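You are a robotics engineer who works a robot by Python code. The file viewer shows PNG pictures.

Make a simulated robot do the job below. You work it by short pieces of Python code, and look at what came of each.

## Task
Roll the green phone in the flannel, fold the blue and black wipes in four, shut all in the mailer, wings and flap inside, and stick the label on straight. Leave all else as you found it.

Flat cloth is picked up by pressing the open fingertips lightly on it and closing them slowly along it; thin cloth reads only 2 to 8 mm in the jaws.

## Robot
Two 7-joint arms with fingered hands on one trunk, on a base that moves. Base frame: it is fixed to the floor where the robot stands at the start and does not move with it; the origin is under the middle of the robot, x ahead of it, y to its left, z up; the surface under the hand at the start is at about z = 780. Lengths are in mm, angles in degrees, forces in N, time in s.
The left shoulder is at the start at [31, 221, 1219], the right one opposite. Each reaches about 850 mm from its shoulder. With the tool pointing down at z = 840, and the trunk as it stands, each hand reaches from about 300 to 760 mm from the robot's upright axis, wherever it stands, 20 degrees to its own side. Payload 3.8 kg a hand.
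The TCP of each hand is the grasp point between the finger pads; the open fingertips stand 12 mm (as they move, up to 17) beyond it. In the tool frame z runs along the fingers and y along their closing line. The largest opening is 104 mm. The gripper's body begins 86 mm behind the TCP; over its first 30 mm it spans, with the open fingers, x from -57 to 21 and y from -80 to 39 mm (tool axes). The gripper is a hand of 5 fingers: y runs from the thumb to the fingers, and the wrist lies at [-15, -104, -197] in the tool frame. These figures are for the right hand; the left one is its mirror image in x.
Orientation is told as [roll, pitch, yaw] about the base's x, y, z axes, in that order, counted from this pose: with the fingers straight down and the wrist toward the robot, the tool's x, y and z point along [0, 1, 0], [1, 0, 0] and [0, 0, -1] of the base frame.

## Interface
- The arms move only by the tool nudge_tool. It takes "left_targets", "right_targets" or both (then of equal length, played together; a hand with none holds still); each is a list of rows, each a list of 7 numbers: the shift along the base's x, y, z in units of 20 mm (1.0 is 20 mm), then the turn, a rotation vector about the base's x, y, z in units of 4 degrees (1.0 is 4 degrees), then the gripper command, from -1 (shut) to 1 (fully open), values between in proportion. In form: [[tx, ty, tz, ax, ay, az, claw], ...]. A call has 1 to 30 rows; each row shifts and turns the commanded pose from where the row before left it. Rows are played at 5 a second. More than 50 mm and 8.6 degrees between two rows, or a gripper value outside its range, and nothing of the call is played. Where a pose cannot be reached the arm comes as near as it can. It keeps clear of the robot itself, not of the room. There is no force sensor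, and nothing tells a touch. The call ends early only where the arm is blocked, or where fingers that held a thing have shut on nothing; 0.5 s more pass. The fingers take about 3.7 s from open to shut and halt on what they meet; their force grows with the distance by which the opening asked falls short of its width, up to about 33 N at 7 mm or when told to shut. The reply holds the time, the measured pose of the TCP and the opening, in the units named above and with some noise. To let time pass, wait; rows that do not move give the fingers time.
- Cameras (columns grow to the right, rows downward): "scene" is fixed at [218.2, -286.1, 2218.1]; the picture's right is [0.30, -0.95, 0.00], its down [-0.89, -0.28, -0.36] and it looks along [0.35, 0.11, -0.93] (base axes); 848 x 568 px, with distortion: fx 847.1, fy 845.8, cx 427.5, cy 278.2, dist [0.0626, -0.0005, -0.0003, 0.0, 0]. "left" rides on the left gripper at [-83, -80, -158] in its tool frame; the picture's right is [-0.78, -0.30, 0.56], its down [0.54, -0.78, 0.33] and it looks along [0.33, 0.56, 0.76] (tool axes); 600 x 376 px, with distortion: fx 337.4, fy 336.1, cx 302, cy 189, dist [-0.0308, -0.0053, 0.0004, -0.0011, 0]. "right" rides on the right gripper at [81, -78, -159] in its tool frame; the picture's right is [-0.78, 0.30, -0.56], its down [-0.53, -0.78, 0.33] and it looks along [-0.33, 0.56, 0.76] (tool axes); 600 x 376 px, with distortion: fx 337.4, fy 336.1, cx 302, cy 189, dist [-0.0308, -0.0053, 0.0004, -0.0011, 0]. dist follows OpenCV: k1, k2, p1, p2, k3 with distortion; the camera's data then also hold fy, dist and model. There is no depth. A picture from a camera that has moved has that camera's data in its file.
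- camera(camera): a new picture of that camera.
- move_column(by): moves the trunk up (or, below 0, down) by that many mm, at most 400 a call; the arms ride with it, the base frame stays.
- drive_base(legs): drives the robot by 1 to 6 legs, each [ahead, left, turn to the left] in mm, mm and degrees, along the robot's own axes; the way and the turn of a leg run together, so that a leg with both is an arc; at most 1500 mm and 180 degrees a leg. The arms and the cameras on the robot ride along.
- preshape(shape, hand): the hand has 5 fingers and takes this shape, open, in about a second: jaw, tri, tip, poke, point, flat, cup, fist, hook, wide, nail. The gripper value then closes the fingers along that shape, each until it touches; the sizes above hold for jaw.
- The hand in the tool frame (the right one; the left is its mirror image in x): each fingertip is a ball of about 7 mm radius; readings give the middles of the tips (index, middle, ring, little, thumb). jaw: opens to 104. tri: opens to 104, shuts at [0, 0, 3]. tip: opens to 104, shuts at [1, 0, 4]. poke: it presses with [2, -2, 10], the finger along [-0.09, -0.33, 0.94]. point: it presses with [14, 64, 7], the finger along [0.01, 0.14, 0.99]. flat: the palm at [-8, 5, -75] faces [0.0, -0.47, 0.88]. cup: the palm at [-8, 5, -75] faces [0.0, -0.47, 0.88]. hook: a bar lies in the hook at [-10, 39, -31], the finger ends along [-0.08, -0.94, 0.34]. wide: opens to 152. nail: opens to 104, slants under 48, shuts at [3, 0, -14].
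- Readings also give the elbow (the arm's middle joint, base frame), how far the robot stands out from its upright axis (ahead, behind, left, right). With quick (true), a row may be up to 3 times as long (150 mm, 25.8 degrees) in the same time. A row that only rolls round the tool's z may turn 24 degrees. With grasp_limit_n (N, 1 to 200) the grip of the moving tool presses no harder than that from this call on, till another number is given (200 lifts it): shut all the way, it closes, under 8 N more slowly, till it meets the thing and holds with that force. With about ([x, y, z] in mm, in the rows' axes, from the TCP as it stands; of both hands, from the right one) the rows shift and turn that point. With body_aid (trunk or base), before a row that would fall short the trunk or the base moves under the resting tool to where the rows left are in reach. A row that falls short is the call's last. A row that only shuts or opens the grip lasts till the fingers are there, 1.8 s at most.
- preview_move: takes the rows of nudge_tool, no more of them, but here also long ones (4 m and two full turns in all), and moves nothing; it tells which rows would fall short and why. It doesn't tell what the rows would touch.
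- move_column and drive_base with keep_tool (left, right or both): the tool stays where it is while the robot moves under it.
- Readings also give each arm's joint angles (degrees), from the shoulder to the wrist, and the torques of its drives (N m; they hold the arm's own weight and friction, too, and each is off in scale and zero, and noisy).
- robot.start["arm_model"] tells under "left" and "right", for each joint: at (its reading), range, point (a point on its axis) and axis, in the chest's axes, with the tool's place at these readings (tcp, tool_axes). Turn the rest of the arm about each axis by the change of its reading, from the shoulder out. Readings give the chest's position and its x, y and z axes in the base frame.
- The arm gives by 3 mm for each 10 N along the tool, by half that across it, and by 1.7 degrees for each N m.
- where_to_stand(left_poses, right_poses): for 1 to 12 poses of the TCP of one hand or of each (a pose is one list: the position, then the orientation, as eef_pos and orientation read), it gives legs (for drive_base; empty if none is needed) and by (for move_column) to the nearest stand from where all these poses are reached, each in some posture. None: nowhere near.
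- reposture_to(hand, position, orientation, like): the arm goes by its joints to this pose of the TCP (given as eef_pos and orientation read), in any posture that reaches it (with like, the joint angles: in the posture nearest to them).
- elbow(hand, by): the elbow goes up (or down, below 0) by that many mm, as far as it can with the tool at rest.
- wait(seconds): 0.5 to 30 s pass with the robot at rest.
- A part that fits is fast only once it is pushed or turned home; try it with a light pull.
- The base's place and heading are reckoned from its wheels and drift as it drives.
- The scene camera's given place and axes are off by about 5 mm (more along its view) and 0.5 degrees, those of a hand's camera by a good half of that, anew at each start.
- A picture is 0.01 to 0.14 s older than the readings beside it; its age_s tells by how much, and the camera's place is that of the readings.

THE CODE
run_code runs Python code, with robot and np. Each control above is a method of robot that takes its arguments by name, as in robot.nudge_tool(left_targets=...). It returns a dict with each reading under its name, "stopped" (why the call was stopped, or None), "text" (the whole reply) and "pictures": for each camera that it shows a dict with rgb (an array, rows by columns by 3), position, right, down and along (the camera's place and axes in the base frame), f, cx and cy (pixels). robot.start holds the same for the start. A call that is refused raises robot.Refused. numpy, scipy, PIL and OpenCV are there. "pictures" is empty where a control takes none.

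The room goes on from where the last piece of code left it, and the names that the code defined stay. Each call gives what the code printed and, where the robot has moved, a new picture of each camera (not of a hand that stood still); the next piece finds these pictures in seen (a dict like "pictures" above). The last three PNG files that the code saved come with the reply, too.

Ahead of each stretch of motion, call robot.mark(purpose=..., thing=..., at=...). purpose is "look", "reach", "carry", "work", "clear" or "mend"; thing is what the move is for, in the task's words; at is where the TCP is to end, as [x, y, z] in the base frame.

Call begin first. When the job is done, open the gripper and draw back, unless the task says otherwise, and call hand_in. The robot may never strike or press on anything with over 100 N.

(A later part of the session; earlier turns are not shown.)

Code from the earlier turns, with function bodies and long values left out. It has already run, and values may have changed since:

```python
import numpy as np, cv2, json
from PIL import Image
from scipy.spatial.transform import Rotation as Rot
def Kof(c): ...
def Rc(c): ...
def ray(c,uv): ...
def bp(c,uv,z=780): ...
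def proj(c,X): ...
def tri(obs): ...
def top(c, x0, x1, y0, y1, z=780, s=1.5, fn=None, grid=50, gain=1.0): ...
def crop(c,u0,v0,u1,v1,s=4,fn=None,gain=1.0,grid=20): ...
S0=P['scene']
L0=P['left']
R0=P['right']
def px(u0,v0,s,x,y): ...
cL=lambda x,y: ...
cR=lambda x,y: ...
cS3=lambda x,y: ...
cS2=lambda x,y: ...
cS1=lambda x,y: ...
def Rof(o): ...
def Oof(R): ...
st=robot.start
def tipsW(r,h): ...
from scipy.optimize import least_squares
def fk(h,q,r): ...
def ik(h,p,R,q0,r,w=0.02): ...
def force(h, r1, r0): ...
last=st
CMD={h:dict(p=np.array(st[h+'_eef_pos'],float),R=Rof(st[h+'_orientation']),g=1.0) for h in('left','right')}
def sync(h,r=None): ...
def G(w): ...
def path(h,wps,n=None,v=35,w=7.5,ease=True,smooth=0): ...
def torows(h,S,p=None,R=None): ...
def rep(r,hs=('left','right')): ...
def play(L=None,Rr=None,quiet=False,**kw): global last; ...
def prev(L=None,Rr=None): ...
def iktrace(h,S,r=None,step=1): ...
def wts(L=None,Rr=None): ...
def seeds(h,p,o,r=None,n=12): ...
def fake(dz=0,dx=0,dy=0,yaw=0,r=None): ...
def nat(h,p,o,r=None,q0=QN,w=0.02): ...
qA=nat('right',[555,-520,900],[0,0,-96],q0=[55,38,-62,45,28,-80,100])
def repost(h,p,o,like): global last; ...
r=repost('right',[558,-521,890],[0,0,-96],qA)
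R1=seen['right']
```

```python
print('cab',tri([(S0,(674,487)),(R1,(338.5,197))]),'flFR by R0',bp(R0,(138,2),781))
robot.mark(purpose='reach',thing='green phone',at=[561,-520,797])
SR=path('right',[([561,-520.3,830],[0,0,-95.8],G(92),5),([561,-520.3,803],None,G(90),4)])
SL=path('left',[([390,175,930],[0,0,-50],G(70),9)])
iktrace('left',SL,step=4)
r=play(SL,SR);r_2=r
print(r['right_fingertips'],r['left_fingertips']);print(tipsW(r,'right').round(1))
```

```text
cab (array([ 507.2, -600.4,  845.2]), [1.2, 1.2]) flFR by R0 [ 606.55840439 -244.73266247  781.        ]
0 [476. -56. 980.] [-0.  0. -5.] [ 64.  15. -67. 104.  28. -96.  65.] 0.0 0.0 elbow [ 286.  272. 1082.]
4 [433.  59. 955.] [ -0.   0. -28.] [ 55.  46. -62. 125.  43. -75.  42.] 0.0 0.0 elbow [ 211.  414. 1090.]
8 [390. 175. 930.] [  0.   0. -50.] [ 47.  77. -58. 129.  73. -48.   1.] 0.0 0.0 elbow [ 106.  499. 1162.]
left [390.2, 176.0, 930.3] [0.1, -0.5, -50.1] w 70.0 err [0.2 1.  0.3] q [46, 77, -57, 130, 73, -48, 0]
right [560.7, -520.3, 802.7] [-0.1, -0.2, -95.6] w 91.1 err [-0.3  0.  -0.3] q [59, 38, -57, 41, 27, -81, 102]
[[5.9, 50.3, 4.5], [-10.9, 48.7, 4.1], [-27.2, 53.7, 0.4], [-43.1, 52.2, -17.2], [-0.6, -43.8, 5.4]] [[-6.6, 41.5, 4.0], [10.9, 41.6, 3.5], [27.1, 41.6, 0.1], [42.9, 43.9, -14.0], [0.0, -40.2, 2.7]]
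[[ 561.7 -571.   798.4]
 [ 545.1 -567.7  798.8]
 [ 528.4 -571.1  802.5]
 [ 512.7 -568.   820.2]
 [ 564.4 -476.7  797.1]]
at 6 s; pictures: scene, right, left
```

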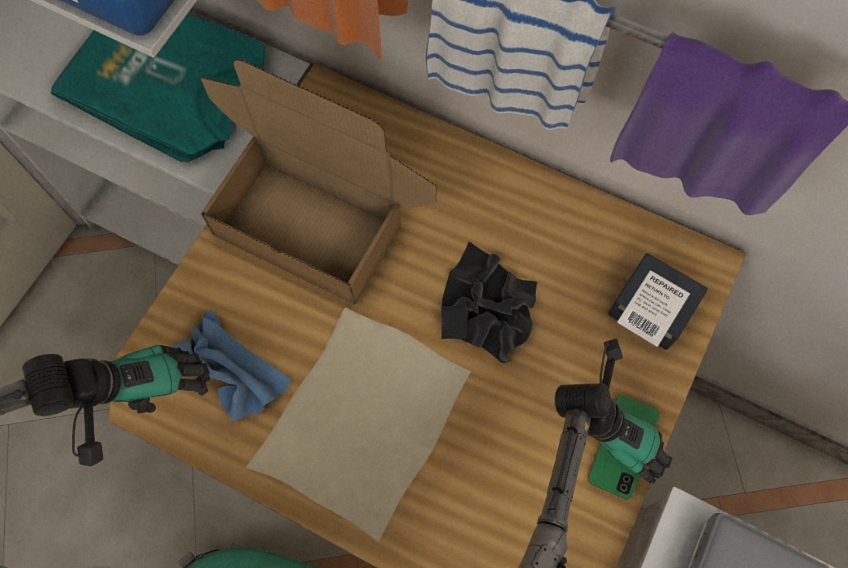

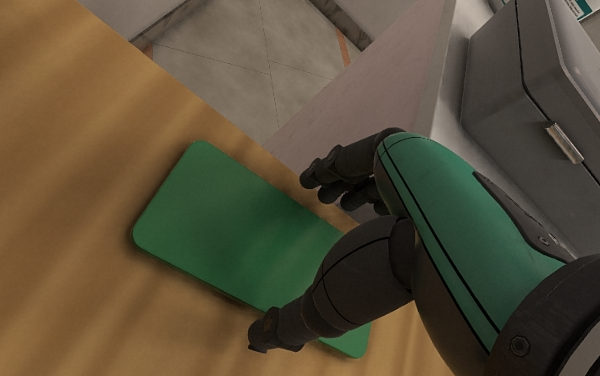

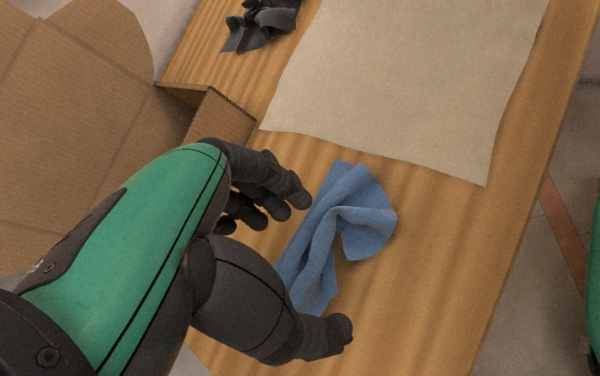

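```python
R2=seen['right'];L2=seen['left'];S2=seen['scene']
c=robot.camera(camera='right');print(c.keys());print(c['text'])
top(R2,460,680,-620,-440,z=790,s=5,fn='t1.png',grid=20,gain=1.6)
crop(c['pictures']['right'],120,120,420,376,4,'c1.png',gain=1.7,grid=10)
```

```text
dict_keys(['stopped', 'text', 'taken', 'pictures'])
taken
at 6 s; pictures: t1.png, c1.png
```

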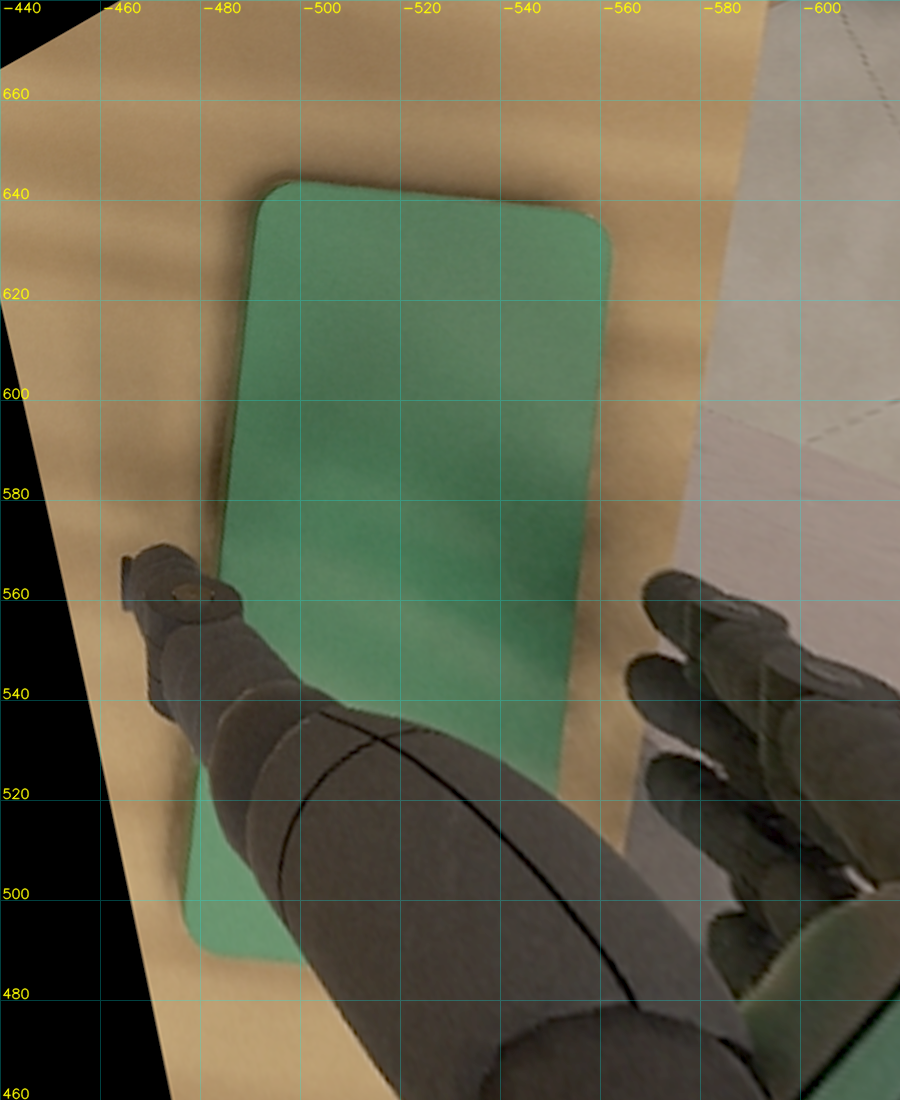

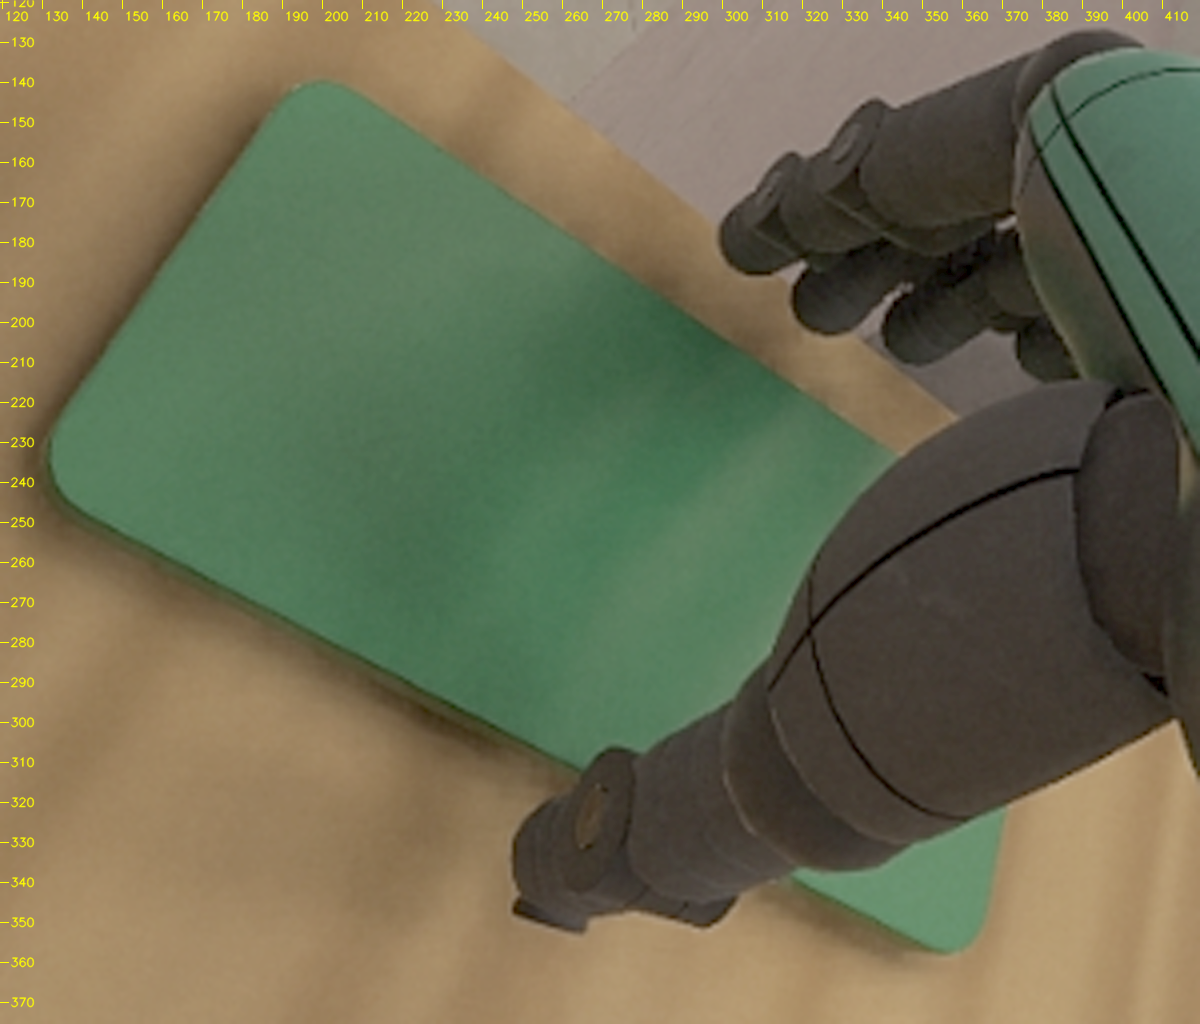

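```python
rs=[last]
r=play(Rr=path('right',[([561.3,-516.8,800],None,None,1),([561.3,-516.8,794],None,None,2)]));rs.append(r)
print(r['right_fingertips'],r['right_joint torques'],force('right',r,rs[0]).round(1))
for z in(792,790,788):
    if r['right_eef_pos'][2]-CMD['right']['p'][2]>1.0: break
    r=play(Rr=path('right',[([561.3,-516.8,z],None,None,1)]));rs.append(r)
    print(r['right_fingertips'],r['right_joint torques'],force('right',r,rs[1]).round(1))
    if force('right',r,rs[1])[2]>4: break
print(tipsW(r,'right').round(1))
```

```text
right [561.7, -517.4, 793.8] [-0.1, -0.2, -95.6] w 88.7 err [ 0.4 -0.6 -0.2] q [59, 36, -57, 39, 27, -80, 102]
[[6.0, 51.8, 3.9], [-10.3, 51.7, 3.9], [-27.2, 53.7, 0.4], [-43.1, 52.2, -17.2], [0.1, -52.9, 2.5]] [15.22, 4.77, 2.53, 2.62, -0.71, -0.15, -0.06] [-0.6 -0.8  0. ]
right [561.5, -517.4, 792.2] [-0.1, -0.3, -95.7] w 88.6 err [ 0.2 -0.6  0.2] q [59, 36, -58, 38, 27, -80, 102]
[[6.0, 51.8, 3.9], [-10.3, 51.7, 3.9], [-27.2, 53.7, 0.4], [-43.1, 52.2, -17.2], [0.1, -52.9, 2.5]] [14.53, 4.49, 2.39, 2.22, -0.63, 0.03, -0.12] [-0.8  0.6  2.1]
right [561.6, -517.3, 791.8] [-0.1, -0.5, -95.7] w 88.4 err [ 0.3 -0.5  1.8] q [59, 36, -58, 38, 27, -80, 102]
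[[6.0, 51.8, 3.9], [-10.3, 51.7, 3.9], [-27.2, 53.7, 0.4], [-43.1, 52.2, -17.2], [0.1, -52.9, 2.5]] [13.38, 3.87, 2.39, 1.91, -0.31, 0.1, -0.02] [-1.1  0.4  4.5]
[[ 562.4 -569.5  788.3]
 [ 546.2 -567.8  788.4]
 [ 529.2 -568.   791.9]
 [ 513.6 -564.8  809.5]
 [ 566.9 -464.7  788.8]]
at 8 s; pictures: scene, right
```

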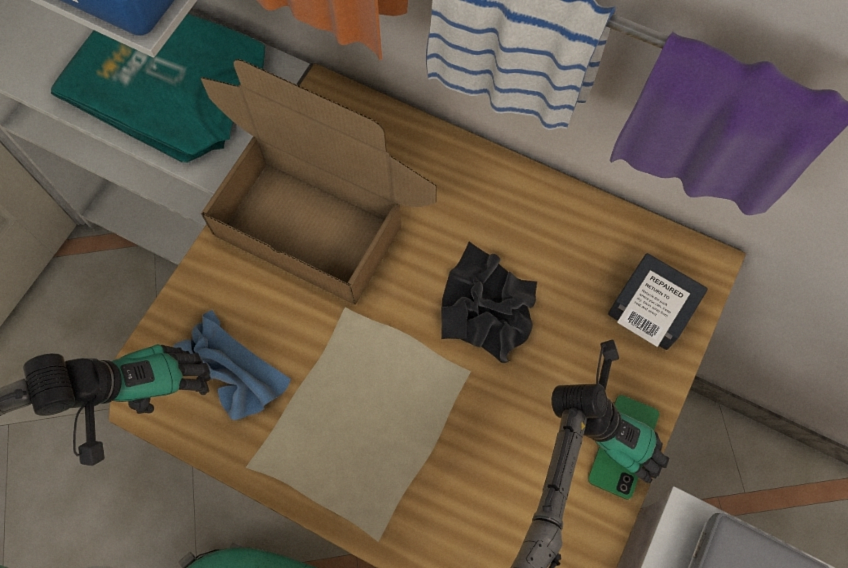

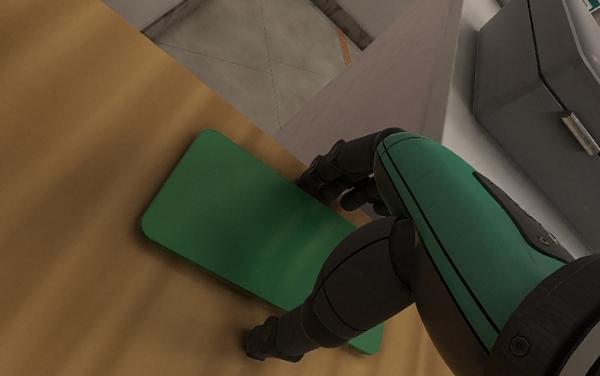

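```python
r=play(Rr=path('right',[([561.3,-519.5,791.5],None,G(80),1),(None,None,G(60),3),(None,None,G(60),3)]),grasp_limit_n=15)
print(r['right_fingertips'],r['right_joint torques'])
robot.mark(purpose='carry',thing='green phone',at=[444,-80,795])
r=play(Rr=path('right',[([561,-519.5,800],None,None,2),([558,-515,825],None,None,2)]))
print(r['right_fingertips'],r['right_joint torques'])
```

```text
right [561.3, -520.0, 792.0] [-0.2, -0.4, -95.6] w 72.5 err [ 0.  -0.5  0.5] q [59, 36, -57, 38, 27, -80, 102]
[[5.9, 44.9, 3.9], [-11.0, 44.8, 4.6], [-26.8, 43.1, 0.3], [-42.1, 41.0, -12.3], [0.5, -40.9, 3.2]] [13.85, 4.2, 2.34, 2.45, -0.36, -0.07, -0.02]
right [557.7, -515.5, 824.5] [-0.1, -0.2, -95.7] w 71.9 err [-0.3 -0.5 -0.5] q [58, 41, -56, 49, 28, -86, 103]
[[5.9, 44.9, 3.9], [-11.0, 44.8, 4.6], [-27.7, 41.8, 0.9], [-42.1, 41.0, -12.3], [1.1, -40.5, 2.3]] [15.37, 5.46, 4.01, 2.31, -0.83, -0.07, -0.03]
at 11 s; pictures: scene, right
```

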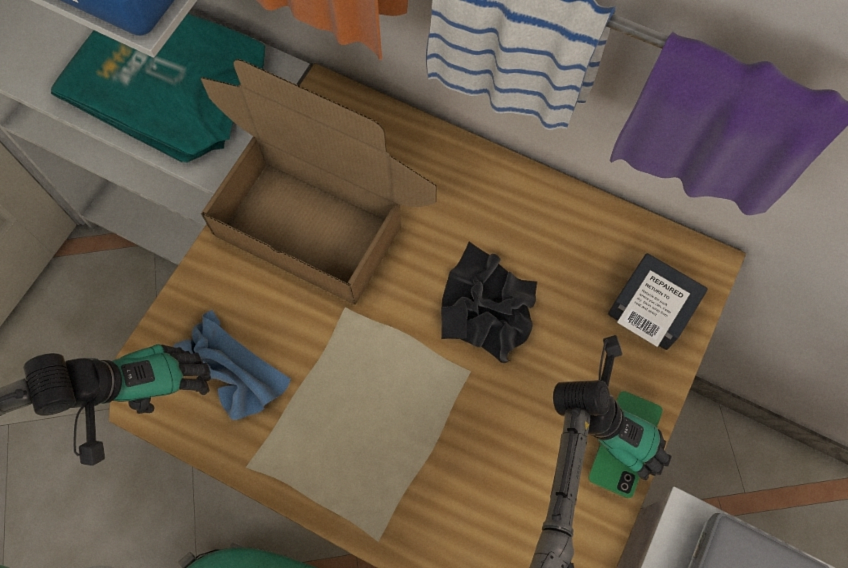

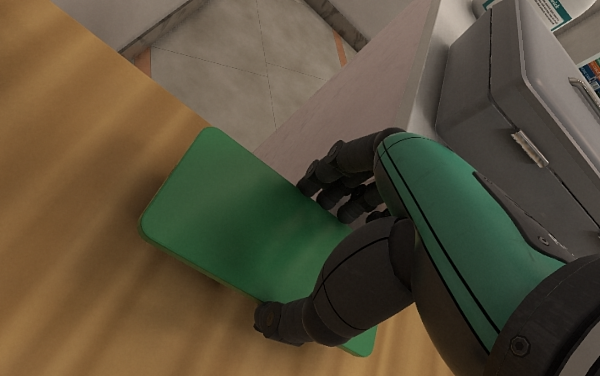

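```python
S=path('right',[([530,-440,838],[0,0,-80],None,4),([460,-140,835],[0,0,-20],None,10),([444,-85,822],[0,0,-11],None,3),([442,-79.6,805],None,None,2)],smooth=1)
iktrace('right',S,step=6)
r=play(Rr=S);r_3=r
print(r['right_fingertips'],r['right_joint torques'])
```

```text
0 [ 551. -496.  828.] [  0.   0. -92.] [ 56.  45. -56.  58.  28. -88. 103.] 0.0 0.0 elbow [ 217. -409. 1092.]
6 [ 509. -350.  837.] [  0.   0. -62.] [ 47.  54. -60.  97.  27. -90. 102.] 0.0 0.0 elbow [ 174. -441. 1088.]
12 [ 467. -170.  835.] [  0.   0. -26.] [ 48.  46. -70. 113.  19. -86.  90.] 0.0 0.0 elbow [ 190. -414. 1066.]
18 [442. -80. 805.] [  0.   0. -11.] [ 47.  37. -77. 111.  13. -82.  85.] 0.0 0.0 elbow [ 206. -374. 1040.]
right [441.6, -79.6, 804.2] [0.1, 0.1, -11.1] w 70.6 err [-0.4  0.  -0.8] q [48, 37, -78, 111, 13, -82, 86]
[[5.9, 44.9, 3.9], [-10.9, 44.3, 3.9], [-26.6, 39.6, 0.3], [-42.1, 41.0, -12.3], [-0.4, -41.8, 2.8]] [11.57, 1.11, 5.8, 5.33, -0.93, 0.1, -0.05]
at 15 s; pictures: scene, right
```

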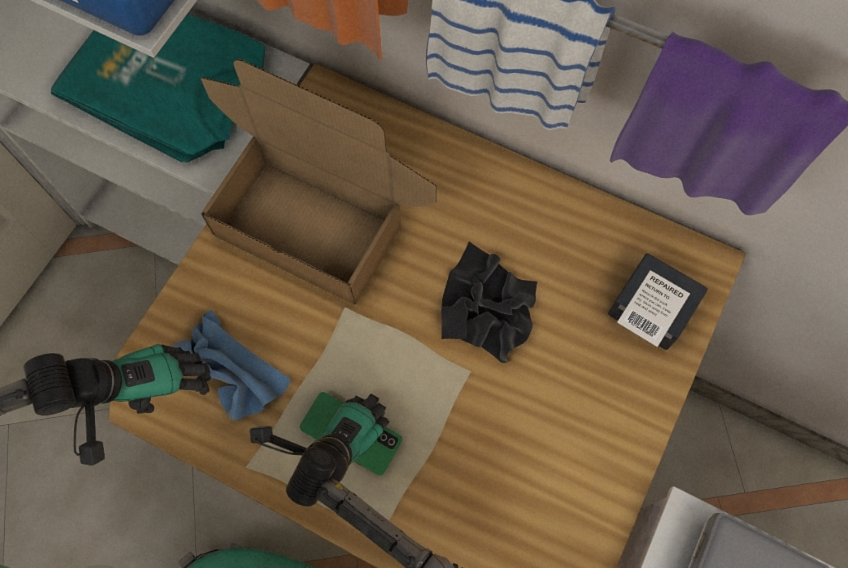

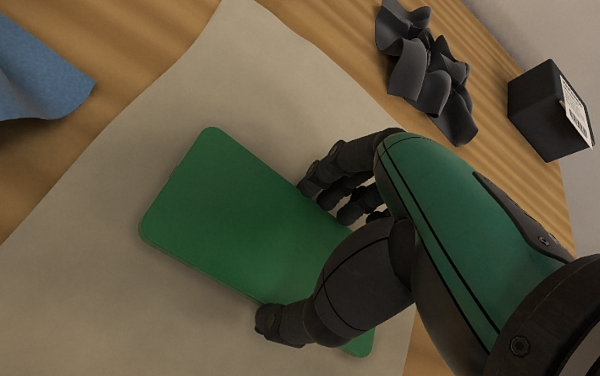

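```python
S3=seen['scene'];R3=seen['right']
top(S3,260,700,-300,130,z=782,s=2.6,fn='t1.png',gain=1.2)
top(R3,260,700,-300,130,z=782,s=2.6,fn='t2.png',gain=1.4)
top(L2,260,700,-300,300,z=782,s=2.2,fn='t3.png',gain=1.2)
```

```text
at 15 s; pictures: t1.png, t2.png, t3.png
```

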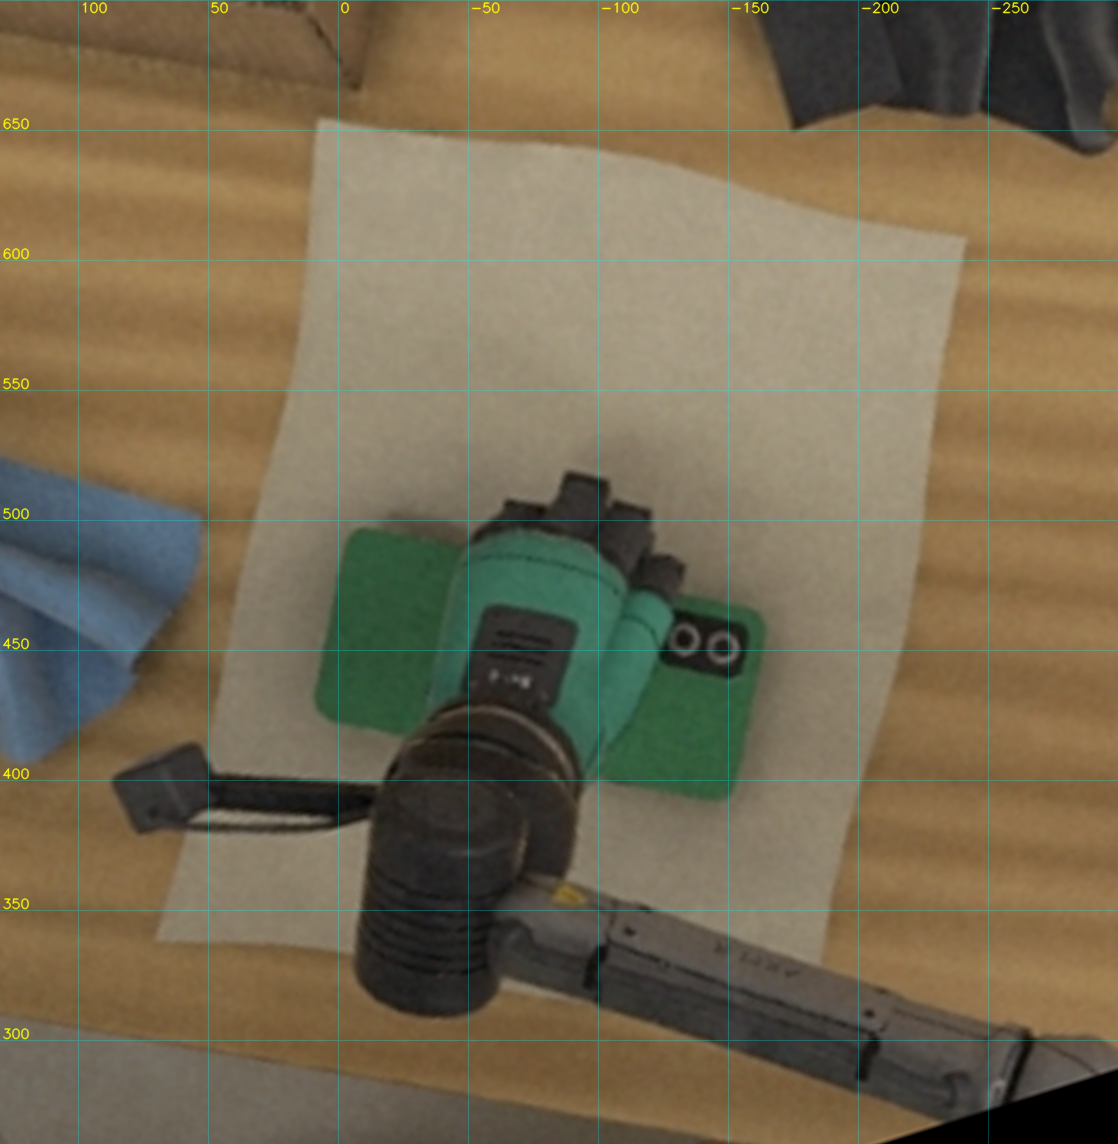

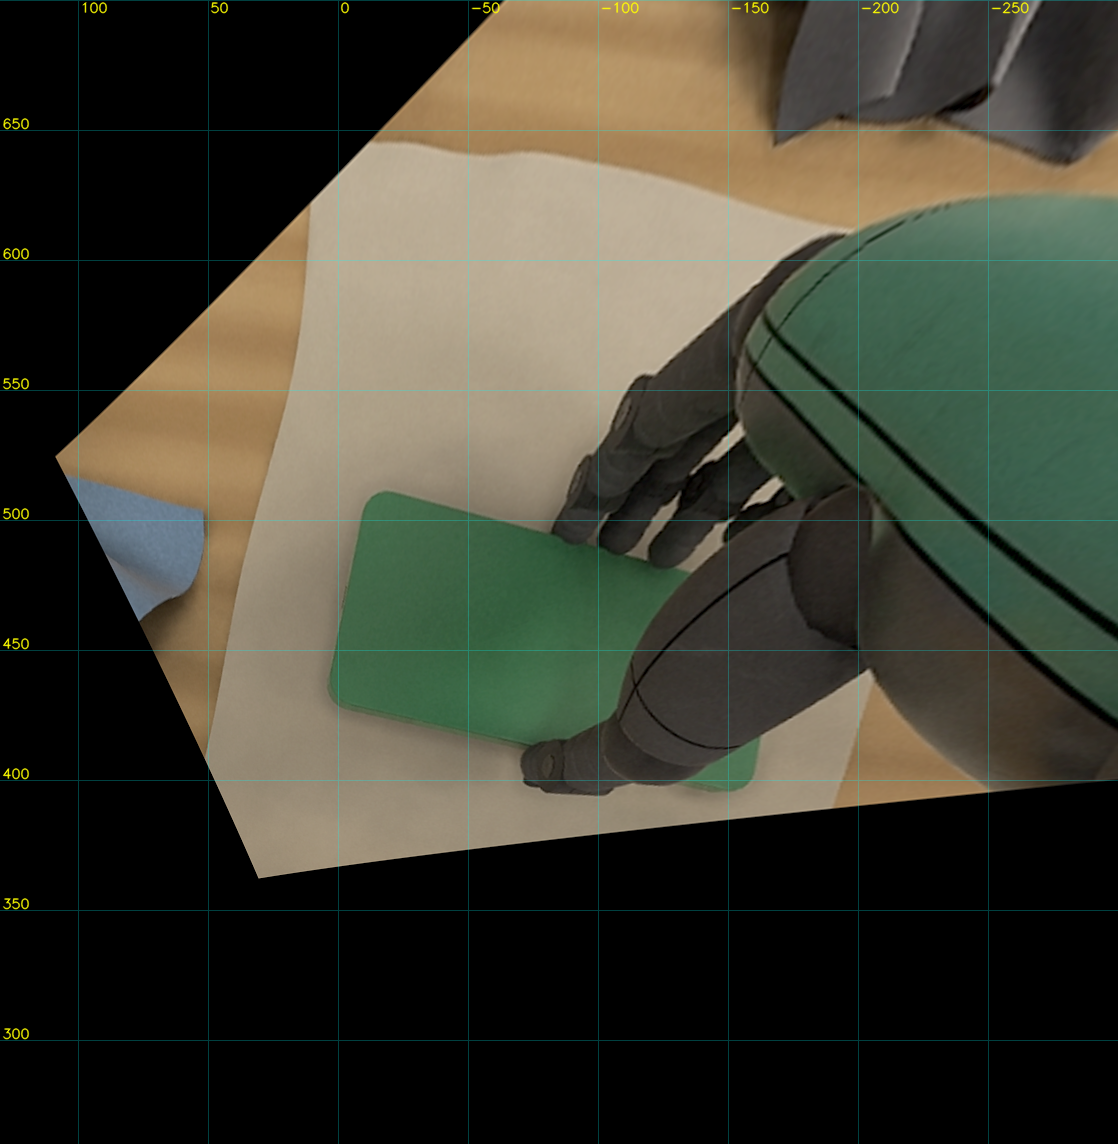

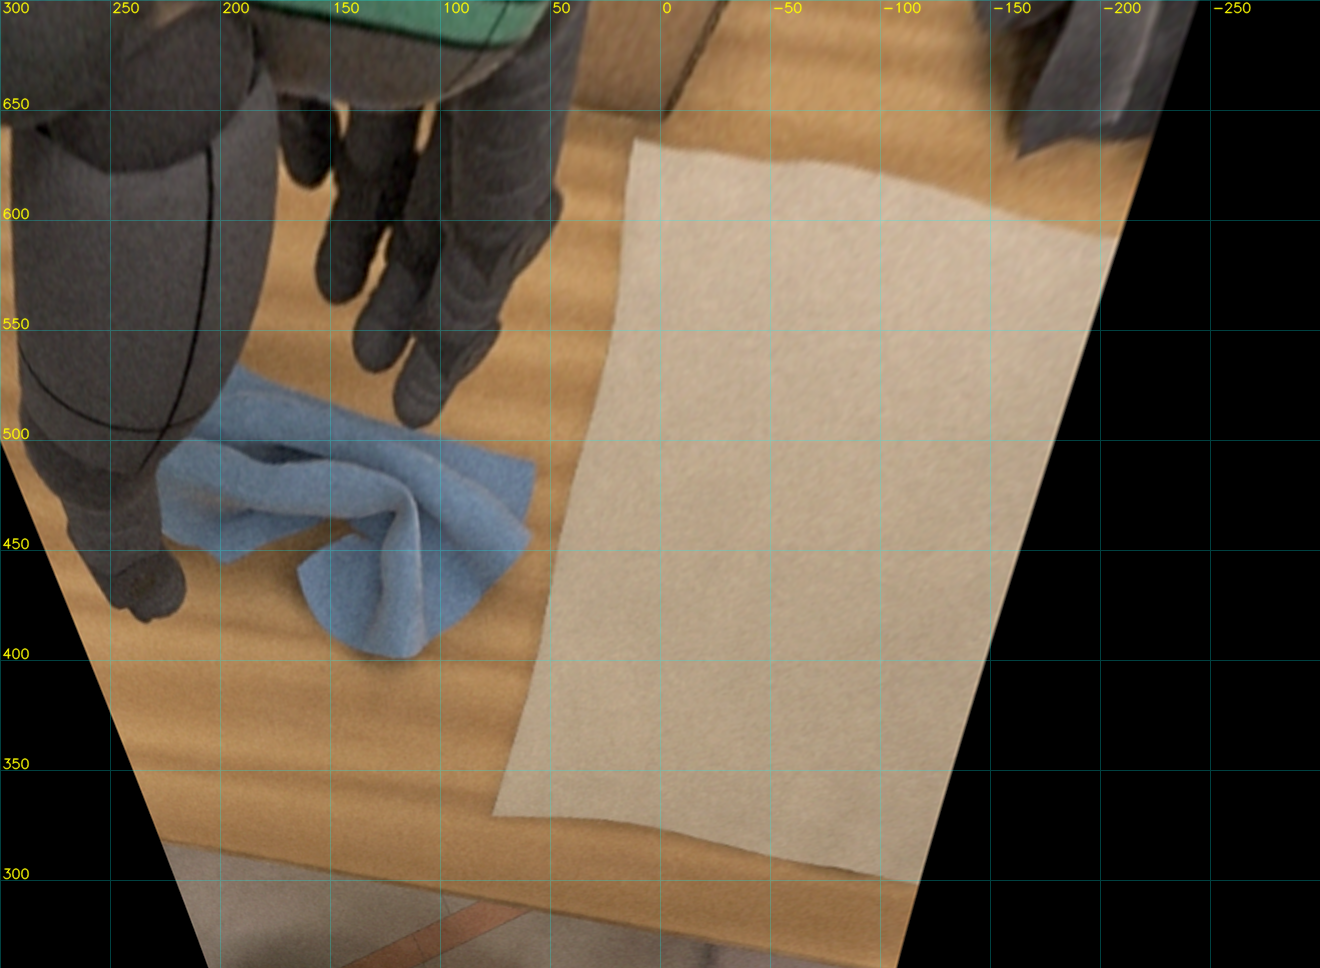

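```python
r=play(Rr=path('right',[([441.3,-82.5,797],None,None,1),([441.3,-82.5,794.3],None,None,1)]))
print(r['right_joint torques'],force('right',r,r_3).round(1))
U=np.array([np.cos(np.radians(-11)),np.sin(np.radians(-11)),0]);W=np.array([-U[1],U[0],0]);Z=np.array([0,0,1.])
robot.mark(purpose='clear',thing='green phone',at=[441,-82,830])
r=play(Rr=path('right',[(None,None,G(80),2),(None,None,G(88),2),([441.3,-82.5,830],None,None,2)]))
NLc=np.array([338.6,70.4,0]);NRc=np.array([292.6,-179.6,0])
pL=NLc+23*U-23*W; pR=NRc+23*U+23*W
robot.mark(purpose='reach',thing='flannel',at=list(pR+Z*795))
SR=path('right',[([380,-135,845],[0,0,12],G(62),4),(pR+Z*820,[0,0,34],G(38),5)],smooth=1)
SL=path('left',[([375,120,880],[0,0,-54],G(52),4),(pL+Z*820,[0,0,-56],G(38),5)],smooth=1)
iktrace('left',SL,step=8);iktrace('right',SR,step=8)
r=play(SL,SR);r_4=r
print(r['right_fingertips'],r['left_fingertips'])
```

```text
right [442.0, -82.6, 794.5] [-0.1, 0.0, -11.2] w 70.6 err [ 0.7 -0.1  0.2] q [47, 37, -79, 110, 12, -81, 86]
[10.55, 0.11, 5.41, 4.74, -0.8, 0.14, 0.06] [-1.8 -2.2  3.9]
right [441.4, -82.5, 829.5] [0.1, 0.0, -11.2] w 88.1 err [ 0.1  0.  -0.5] q [49, 38, -76, 114, 15, -85, 84]
0 [386. 161. 918.] [  0.   0. -51.] [ 45.  74. -58. 129.  69. -49.   2.] 0.0 0.0 elbow [ 112.  494. 1149.]
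8 [357.  43. 820.] [  0.   0. -56.] [ 38.  50. -68. 122.  41. -51.  13.] 0.0 0.0 elbow [ 156.  427. 1052.]
0 [426. -96. 834.] [ 0.  0. -5.] [ 49.  44. -77. 119.  16. -81.  81.] 0.0 0.0 elbow [ 196. -404. 1060.]
8 [ 320. -161.  820.] [ 0.  0. 34.] [ 45.  76. -85. 135.  21. -41.  49.] 0.0 0.0 elbow [  97. -498. 1148.]
left [356.6, 43.9, 819.7] [0.1, 0.0, -56.1] w 35.6 err [-0.2  0.5 -0.3] q [39, 50, -69, 122, 41, -50, 13]
right [319.8, -161.5, 819.2] [-0.2, 0.0, 34.0] w 38.4 err [ 0.2 -0.1 -0.8] q [44, 76, -84, 135, 21, -41, 49]
[[5.9, 25.7, 4.0], [-11.0, 26.6, 4.1], [-26.6, 26.6, -0.1], [-43.0, 28.3, -11.8], [0.4, -26.9, 3.0]] [[-5.4, 23.4, 3.7], [11.6, 26.2, 3.3], [26.0, 25.8, -0.3], [42.9, 28.5, -11.9], [-0.4, -20.8, 1.9]]
at 21 s; pictures: scene, right, left
```

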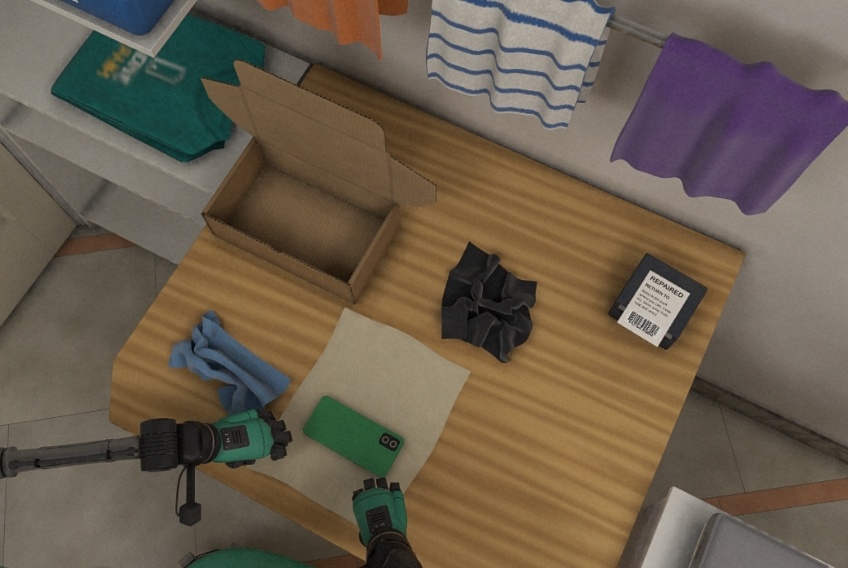

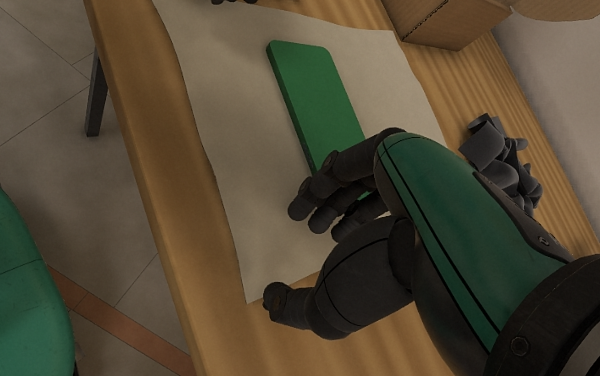

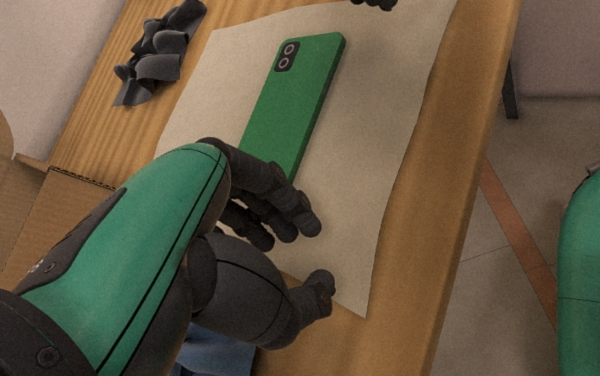

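```python
S4=seen['scene'];R4=seen['right'];L4=seen['left']
def patches(items,fn,hw=12,s=8,gain=1.5,cols=7):
    T=[]
    for n,c,uv in items:
        M=np.array([[s,0,(hw-uv[0])*s],[0,s,(hw-uv[1])*s]],float)
        im=cv2.warpAffine(c['rgb'],M,(2*hw*s,2*hw*s),flags=cv2.INTER_CUBIC)
        im=np.ascontiguousarray((255*(im/255.)**(1/gain)).astype(np.uint8))
        cv2.drawMarker(im,(hw*s,hw*s),(255,0,0),cv2.MARKER_CROSS,14,1)
        cv2.putText(im,'%s %.1f %.1f'%(n,*uv),(2,12),0,.4,(255,255,0),1,cv2.LINE_AA);T.append(im)
    while len(T)%cols:T.append(np.zeros_like(T[0]))
    Image.fromarray(np.vstack([np.hstack(T[i:i+cols]) for i in range(0,len(T),cols)])).save(fn)
IM=dict(S0=S0,S4=S4,L0=L0,L2=L2,L4=L4,R0=R0,R1=R1,R3=R3,R4=R4)
OBS=[('NL','S0',cS3(383,709)),('NL','L2',(486,186)),('NL','L4',(366,318)),
('NR','S0',cS3(916,1007)),('NR','R4',(247,303)),
('FL','S0',cS3(781,69)),('FL','L0',cL(780,545)),('FL','L2',(258,128.5)),('FL','R4',(393,31)),
('FR','S0',cS3(1283,327)),('FR','L0',cL(1275,330)),('FR','L4',(213,30)),('FR','R0',(138,2)),
('bNL','S0',cS2(87,473)),('bNL','L0',cL(1088,352)),('bFL','S0',cS2(197,86)),('bFL','L0',cL(917,134)),('bFL','L2',(219,51)),('bFL','L4',(111,105)),
('box','S0',cS1(741,1094)),('box','L0',cL(797,515)),('box','L2',(257,121)),('box','R4',(402,41)),
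('l1','S0',cS2(826,1036)),('l1','R0',cR(374,1050)),('l1','R1',px(90,150,4.5,880,574)),('l2','S0',cS2(815,1071)),('l2','R0',cR(350,1096)),('l2','R1',px(90,150,4.5,939,605)),
('m1','S4',(386,438.5)),('m1','L4',(285,63)),('m2','S4',(394.5,443)),('m2','L4',(290,49)),
('dNL','S0',cS2(753,378)),('dNL','R0',cR(402,215)),('dNL','R3',(508,115)),('dNR','S0',cS2(988,520)),('dNR','R0',cR(654,516)),('dNR','R3',(547,162)),
]
patches([(n+k,IM[k],uv) for n,k,uv in OBS],'c1.png',cols=8)
it=[]
for k,rr,h in(('L0',st,'left'),('L2',r_2,'left'),('L4',r_4,'left'),('R0',st,'right'),('R4',r_4,'right')):
    uv=proj(IM[k],tipsW(rr,h))
    for i in(0,1,2,4): it.append((k+'t%d'%i,IM[k],uv[i]))
patches(it,'c2.png',hw=24,s=6,gain=2,cols=4)
```

```text
at 21 s; pictures: c1.png, c2.png
```

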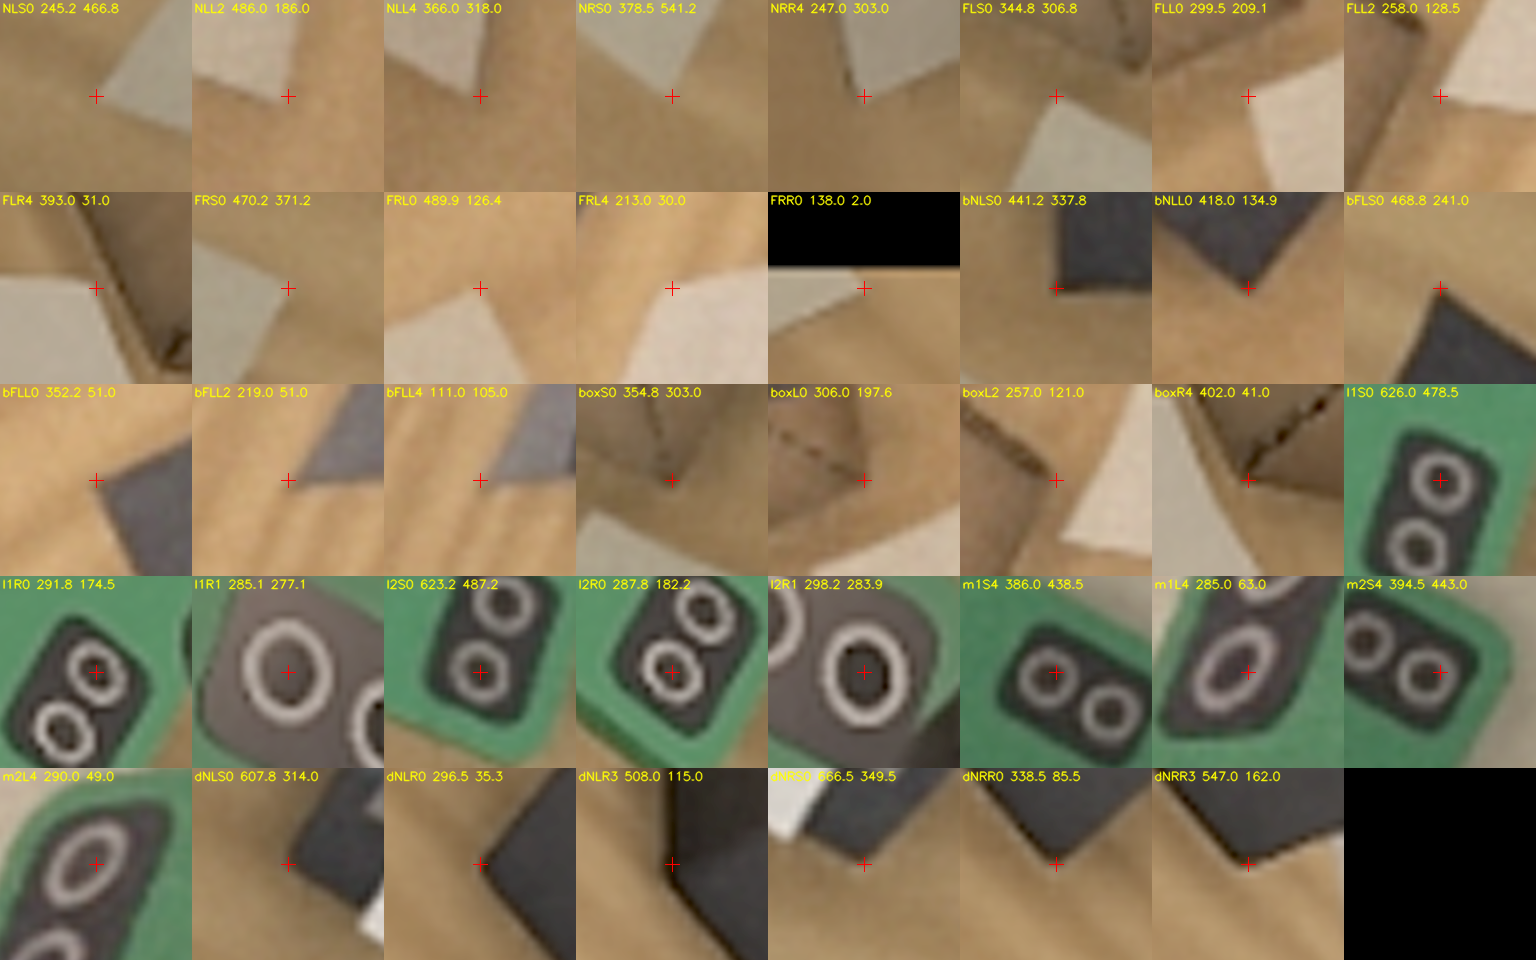

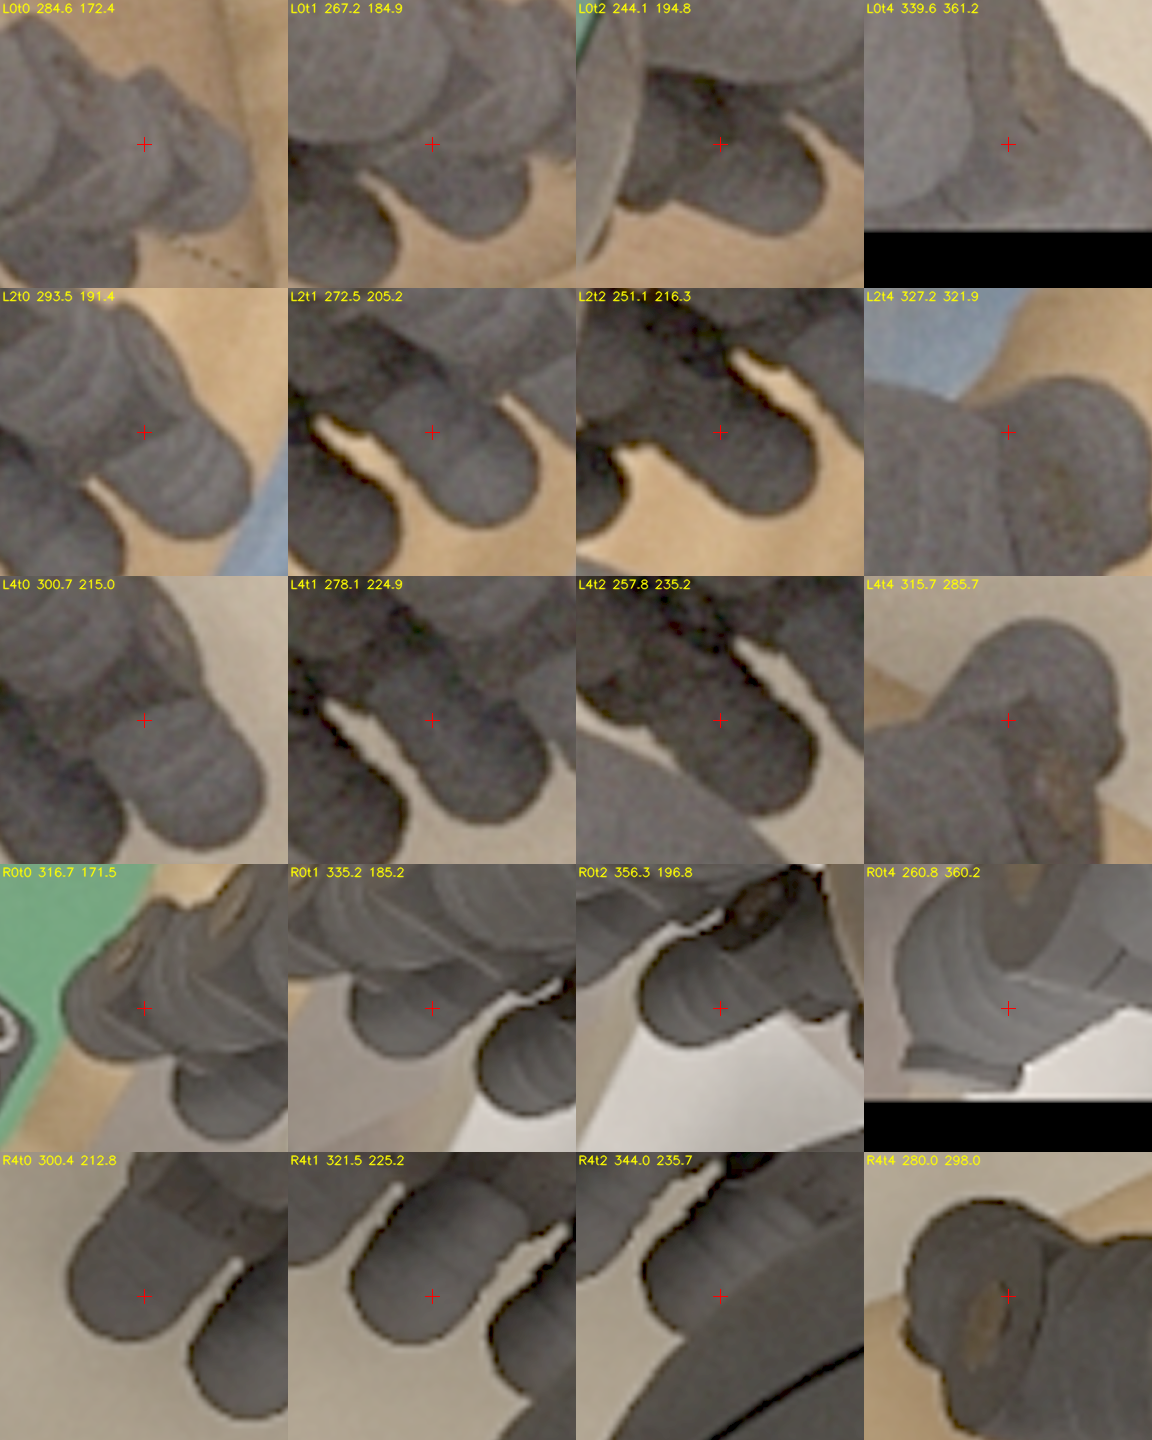

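```python
fix={('NL','L2'):(485.3,187),('NL','L4'):(365.3,318),('NR','R4'):(246.3,303.6),('FL','R4'):(393,30.4),('FR','L4'):(212.2,30),('bFL','L2'):(219,51.8),('bFL','L4'):(111,106),('box','L2'):(256.3,120.3),
('m1','S4'):(385,439),('m1','L4'):(283.3,62.5),('m2','S4'):(392.7,443.4),('m2','L4'):(288.7,48.7),('dNL','R3'):(507.3,116.3),('dNR','R3'):(547,162.5),('bNL','S0'):(441.2,338.4)}
OBS=[(n,k,fix.get((n,k),uv)) for n,k,uv in OBS]
ZP=dict(NL=(782.5,1),NR=(782.5,1),FL=(782.5,1),FR=(782.5,1),bNL=(783,3),bFL=(782.5,1.5),box=(781.5,1),l1=(791,2),l2=(791,2),m1=(793,2),m2=(793,2),dNL=(783,2),dNR=(783,2))
TIPS=[('L0',st,'left',{0:(8,5.2),1:(7,6.7),2:(8.2,6)}),('L2',r_2,'left',{0:(7.8,8),1:(8.2,6.3),2:(6.8,4.8)}),('L4',r_4,'left',{0:(9.5,10.8),1:(9.5,7.3),2:(6.7,6)}),
('R0',st,'right',{0:(-4.3,-.8),1:(-4.3,-.8),2:(-4.7,-2.3)}),('R4',r_4,'right',{0:(-2.3,-2.8),1:(-3.7,-2),2:(-3.2,-4),4:(-3.8,-3.5)})]
def corr(c,x,d=None):
    c=dict(c);R=Rc(c)
    c['position']=np.array(c['position'])+R.T@x[:3]
    R2=Rot.from_rotvec(np.radians(x[3:6])).as_matrix()@R
    if d is not None:
        c['position']=c['position']+d[:3];R2=R2@Rot.from_rotvec(np.radians(d[3:6])).as_matrix().T
    c['right'],c['down'],c['along']=R2
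    return c
names=list(ZP);hk=[k for k in IM if k[0]!='S']
X0=np.array([bp(IM[[k for n,k,uv in OBS if n==m][0]],[uv for n,k,uv in OBS if n==m][0],ZP[m][0]) for m in names])
def unpack(x):
    cc={'S':x[:6],'L':x[6:12],'R':x[12:18]};D=dict(zip(hk,x[18:18+6*len(hk)].reshape(-1,6)));Xs=dict(zip(names,x[18+6*len(hk):].reshape(-1,3)))
    return cc,D,Xs
def res(x):
    cc,D,Xs=unpack(x);o=[]
    for n,k,uv in OBS: o+=list((proj(corr(IM[k],cc[k[0]],D.get(k)),Xs[n])-uv)/.6)
    for k,rr,h,t in TIPS:
        T=tipsW(rr,h);a=proj(corr(IM[k],cc[k[0]]),T);b=proj(IM[k],T)
        for i,d in t.items(): o+=list((a[i]-b[i]-d)/2.)
    o+=list(cc['S']/[5,5,8,.5,.5,.5])+list(cc['L']/[3,3,3,.4,.4,.4])+list(cc['R']/[3,3,3,.4,.4,.4])
    for k in hk:o+=list(D[k]/[2,2,2,.25,.25,.25])
    for n in names:o.append((Xs[n][2]-ZP[n][0])/ZP[n][1])
    return np.array(o)
s=least_squares(res,np.r_[np.zeros(18+6*len(hk)),X0.ravel()])
CC,D,Xs=unpack(s.x);print(s.cost,{k:v.round(2) for k,v in CC.items()});print({k:v.round(1).tolist() for k,v in D.items()});print({k:v.round(1).tolist() for k,v in Xs.items()})
print(np.abs(s.fun[:2*len(OBS)]).max())
def cam(name,src=None):
    c=(src or seen)[name];return corr(c,CC[name[0].upper()])
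print('L4 NL',bp(corr(L4,CC['L']),(365.3,318),782.5),'R4 NR',bp(corr(R4,CC['R']),(246.3,303.6),782.5))
```

```text
16.267006545340948 {'S': array([-1.4 , -0.43,  6.02,  0.08,  0.  , -0.02]), 'L': array([-4.2 , -4.14,  1.13, -0.07,  0.3 ,  0.26]), 'R': array([ 2.68,  1.82, -4.71, -0.2 ,  0.16, -0.05])}
{'L0': [0.6, -0.3, -0.9, -0.0, 0.0, -0.1], 'L2': [0.8, -0.2, 1.2, -0.1, -0.1, 0.3], 'L4': [1.3, 0.5, 1.3, 0.1, -0.0, -0.1], 'R0': [-0.6, 0.8, -0.1, 0.2, 0.1, -0.0], 'R1': [0.0, -0.3, 0.1, -0.0, 0.0, 0.0], 'R3': [-0.4, -0.5, -0.1, 0.0, 0.0, -0.1], 'R4': [-1.8, -0.2, 1.1, 0.0, -0.1, 0.2]}
{'NL': [338.1, 70.5, 782.0], 'NR': [292.9, -177.8, 782.5], 'FL': [652.6, 7.4, 782.8], 'FR': [606.4, -240.4, 782.5], 'bNL': [647.8, -174.8, 783.3], 'bFL': [842.7, -167.5, 782.5], 'box': [664.4, -7.7, 781.3], 'l1': [507.7, -534.1, 791.3], 'l2': [492.8, -532.9, 791.0], 'm1': [449.2, -136.9, 791.8], 'm2': [446.1, -151.5, 792.2], 'dNL': [781.0, -442.5, 782.8], 'dNR': [746.5, -554.7, 784.1]}
0.9315252166448811
L4 NL [335.71350813  69.79261242 782.5       ] R4 NR [ 293.77274941 -177.67607574  782.5       ]
at 21 s; pictures: none, as the robot has not moved
```

```python
pL=np.array([335.7,69.8,0])+25*U-25*W; pR=np.array([293.8,-177.7,0])+25*U+25*W
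oL=[0,-1.2,-56];oR=[0,-1.2,34]
r0=play(path('left',[(pL+Z*805,oL,G(38),2),(pL+Z*797,None,None,1)]),path('right',[(pR+Z*805,oR,None,2),(pR+Z*797,None,None,1)]))
def press(zs,r0,goal=3.0,step=1.5,nmax=6):
    # lower the named hands till each feels a light force
    zs=dict(zs);act=set(zs)
    for it in range(nmax):
        S={h:path(h,[([*CMD[h]['p'][:2],zs[h]],None,None,1)]) for h in zs}
        r=play(S.get('left'),S.get('right'),quiet=True)
        for h in list(act):
            F=force(h,r,r0);e=r[h+'_eef_pos'][2]-zs[h]-(r0[h+'_eef_pos'][2]-r0[h+'_z0'])
            print(h,zs[h],'e',round(e,1),'F',F.round(1))
            if F[2]>goal or e>1.6: act.discard(h)
            else: zs[h]-=step
        if not act:break
    return r
def z0(r):
    for h in CMD:r[h+'_z0']=CMD[h]['p'][2]
    return r
r=press({'left':792.5,'right':793},z0(r0))
rep(r);print(r['right_fingertips'],r['left_fingertips'])
```

```text
left [355.3, 40.4, 797.0] [0.2, -1.1, -56.1] w 36.7 err [-0.2 -0.1  0. ] q [36, 49, -70, 119, 38, -47, 13]
right [323.7, -158.6, 796.7] [0.0, -1.1, 34.0] w 37.7 err [ 0.6 -0.7 -0.3] q [42, 74, -85, 131, 16, -39, 51]
left 792.5 e 0.3 F [0.  1.  1.1]
right 793 e -0.2 F [ 1.   0.6 -1. ]
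left 791.0 e 1.6 F [0.3 2.1 3.6]
right 791.5 e 0.8 F [0.4 0.3 1.4]
right 790.0 e 2.2 F [-0.8 -0.9  6.5]
left [355.8, 41.1, 792.5] [0.2, -1.0, -56.1] w 37.4 err [0.3 0.6 1.5] q [36, 49, -70, 118, 38, -46, 12]
right [323.7, -157.5, 791.9] [0.0, -1.1, 34.0] w 38.2 err [0.6 0.4 1.9] q [41, 73, -85, 130, 15, -38, 52]
[[6.2, 26.4, 4.1], [-11.0, 26.6, 4.1], [-26.6, 26.6, -0.1], [-43.0, 28.3, -11.8], [0.4, -26.9, 3.0]] [[-6.4, 26.1, 3.7], [11.6, 26.2, 3.3], [26.0, 25.8, -0.3], [42.9, 28.5, -11.9], [-0.3, -27.1, 3.1]]
at 23 s; pictures: scene, right, left
```

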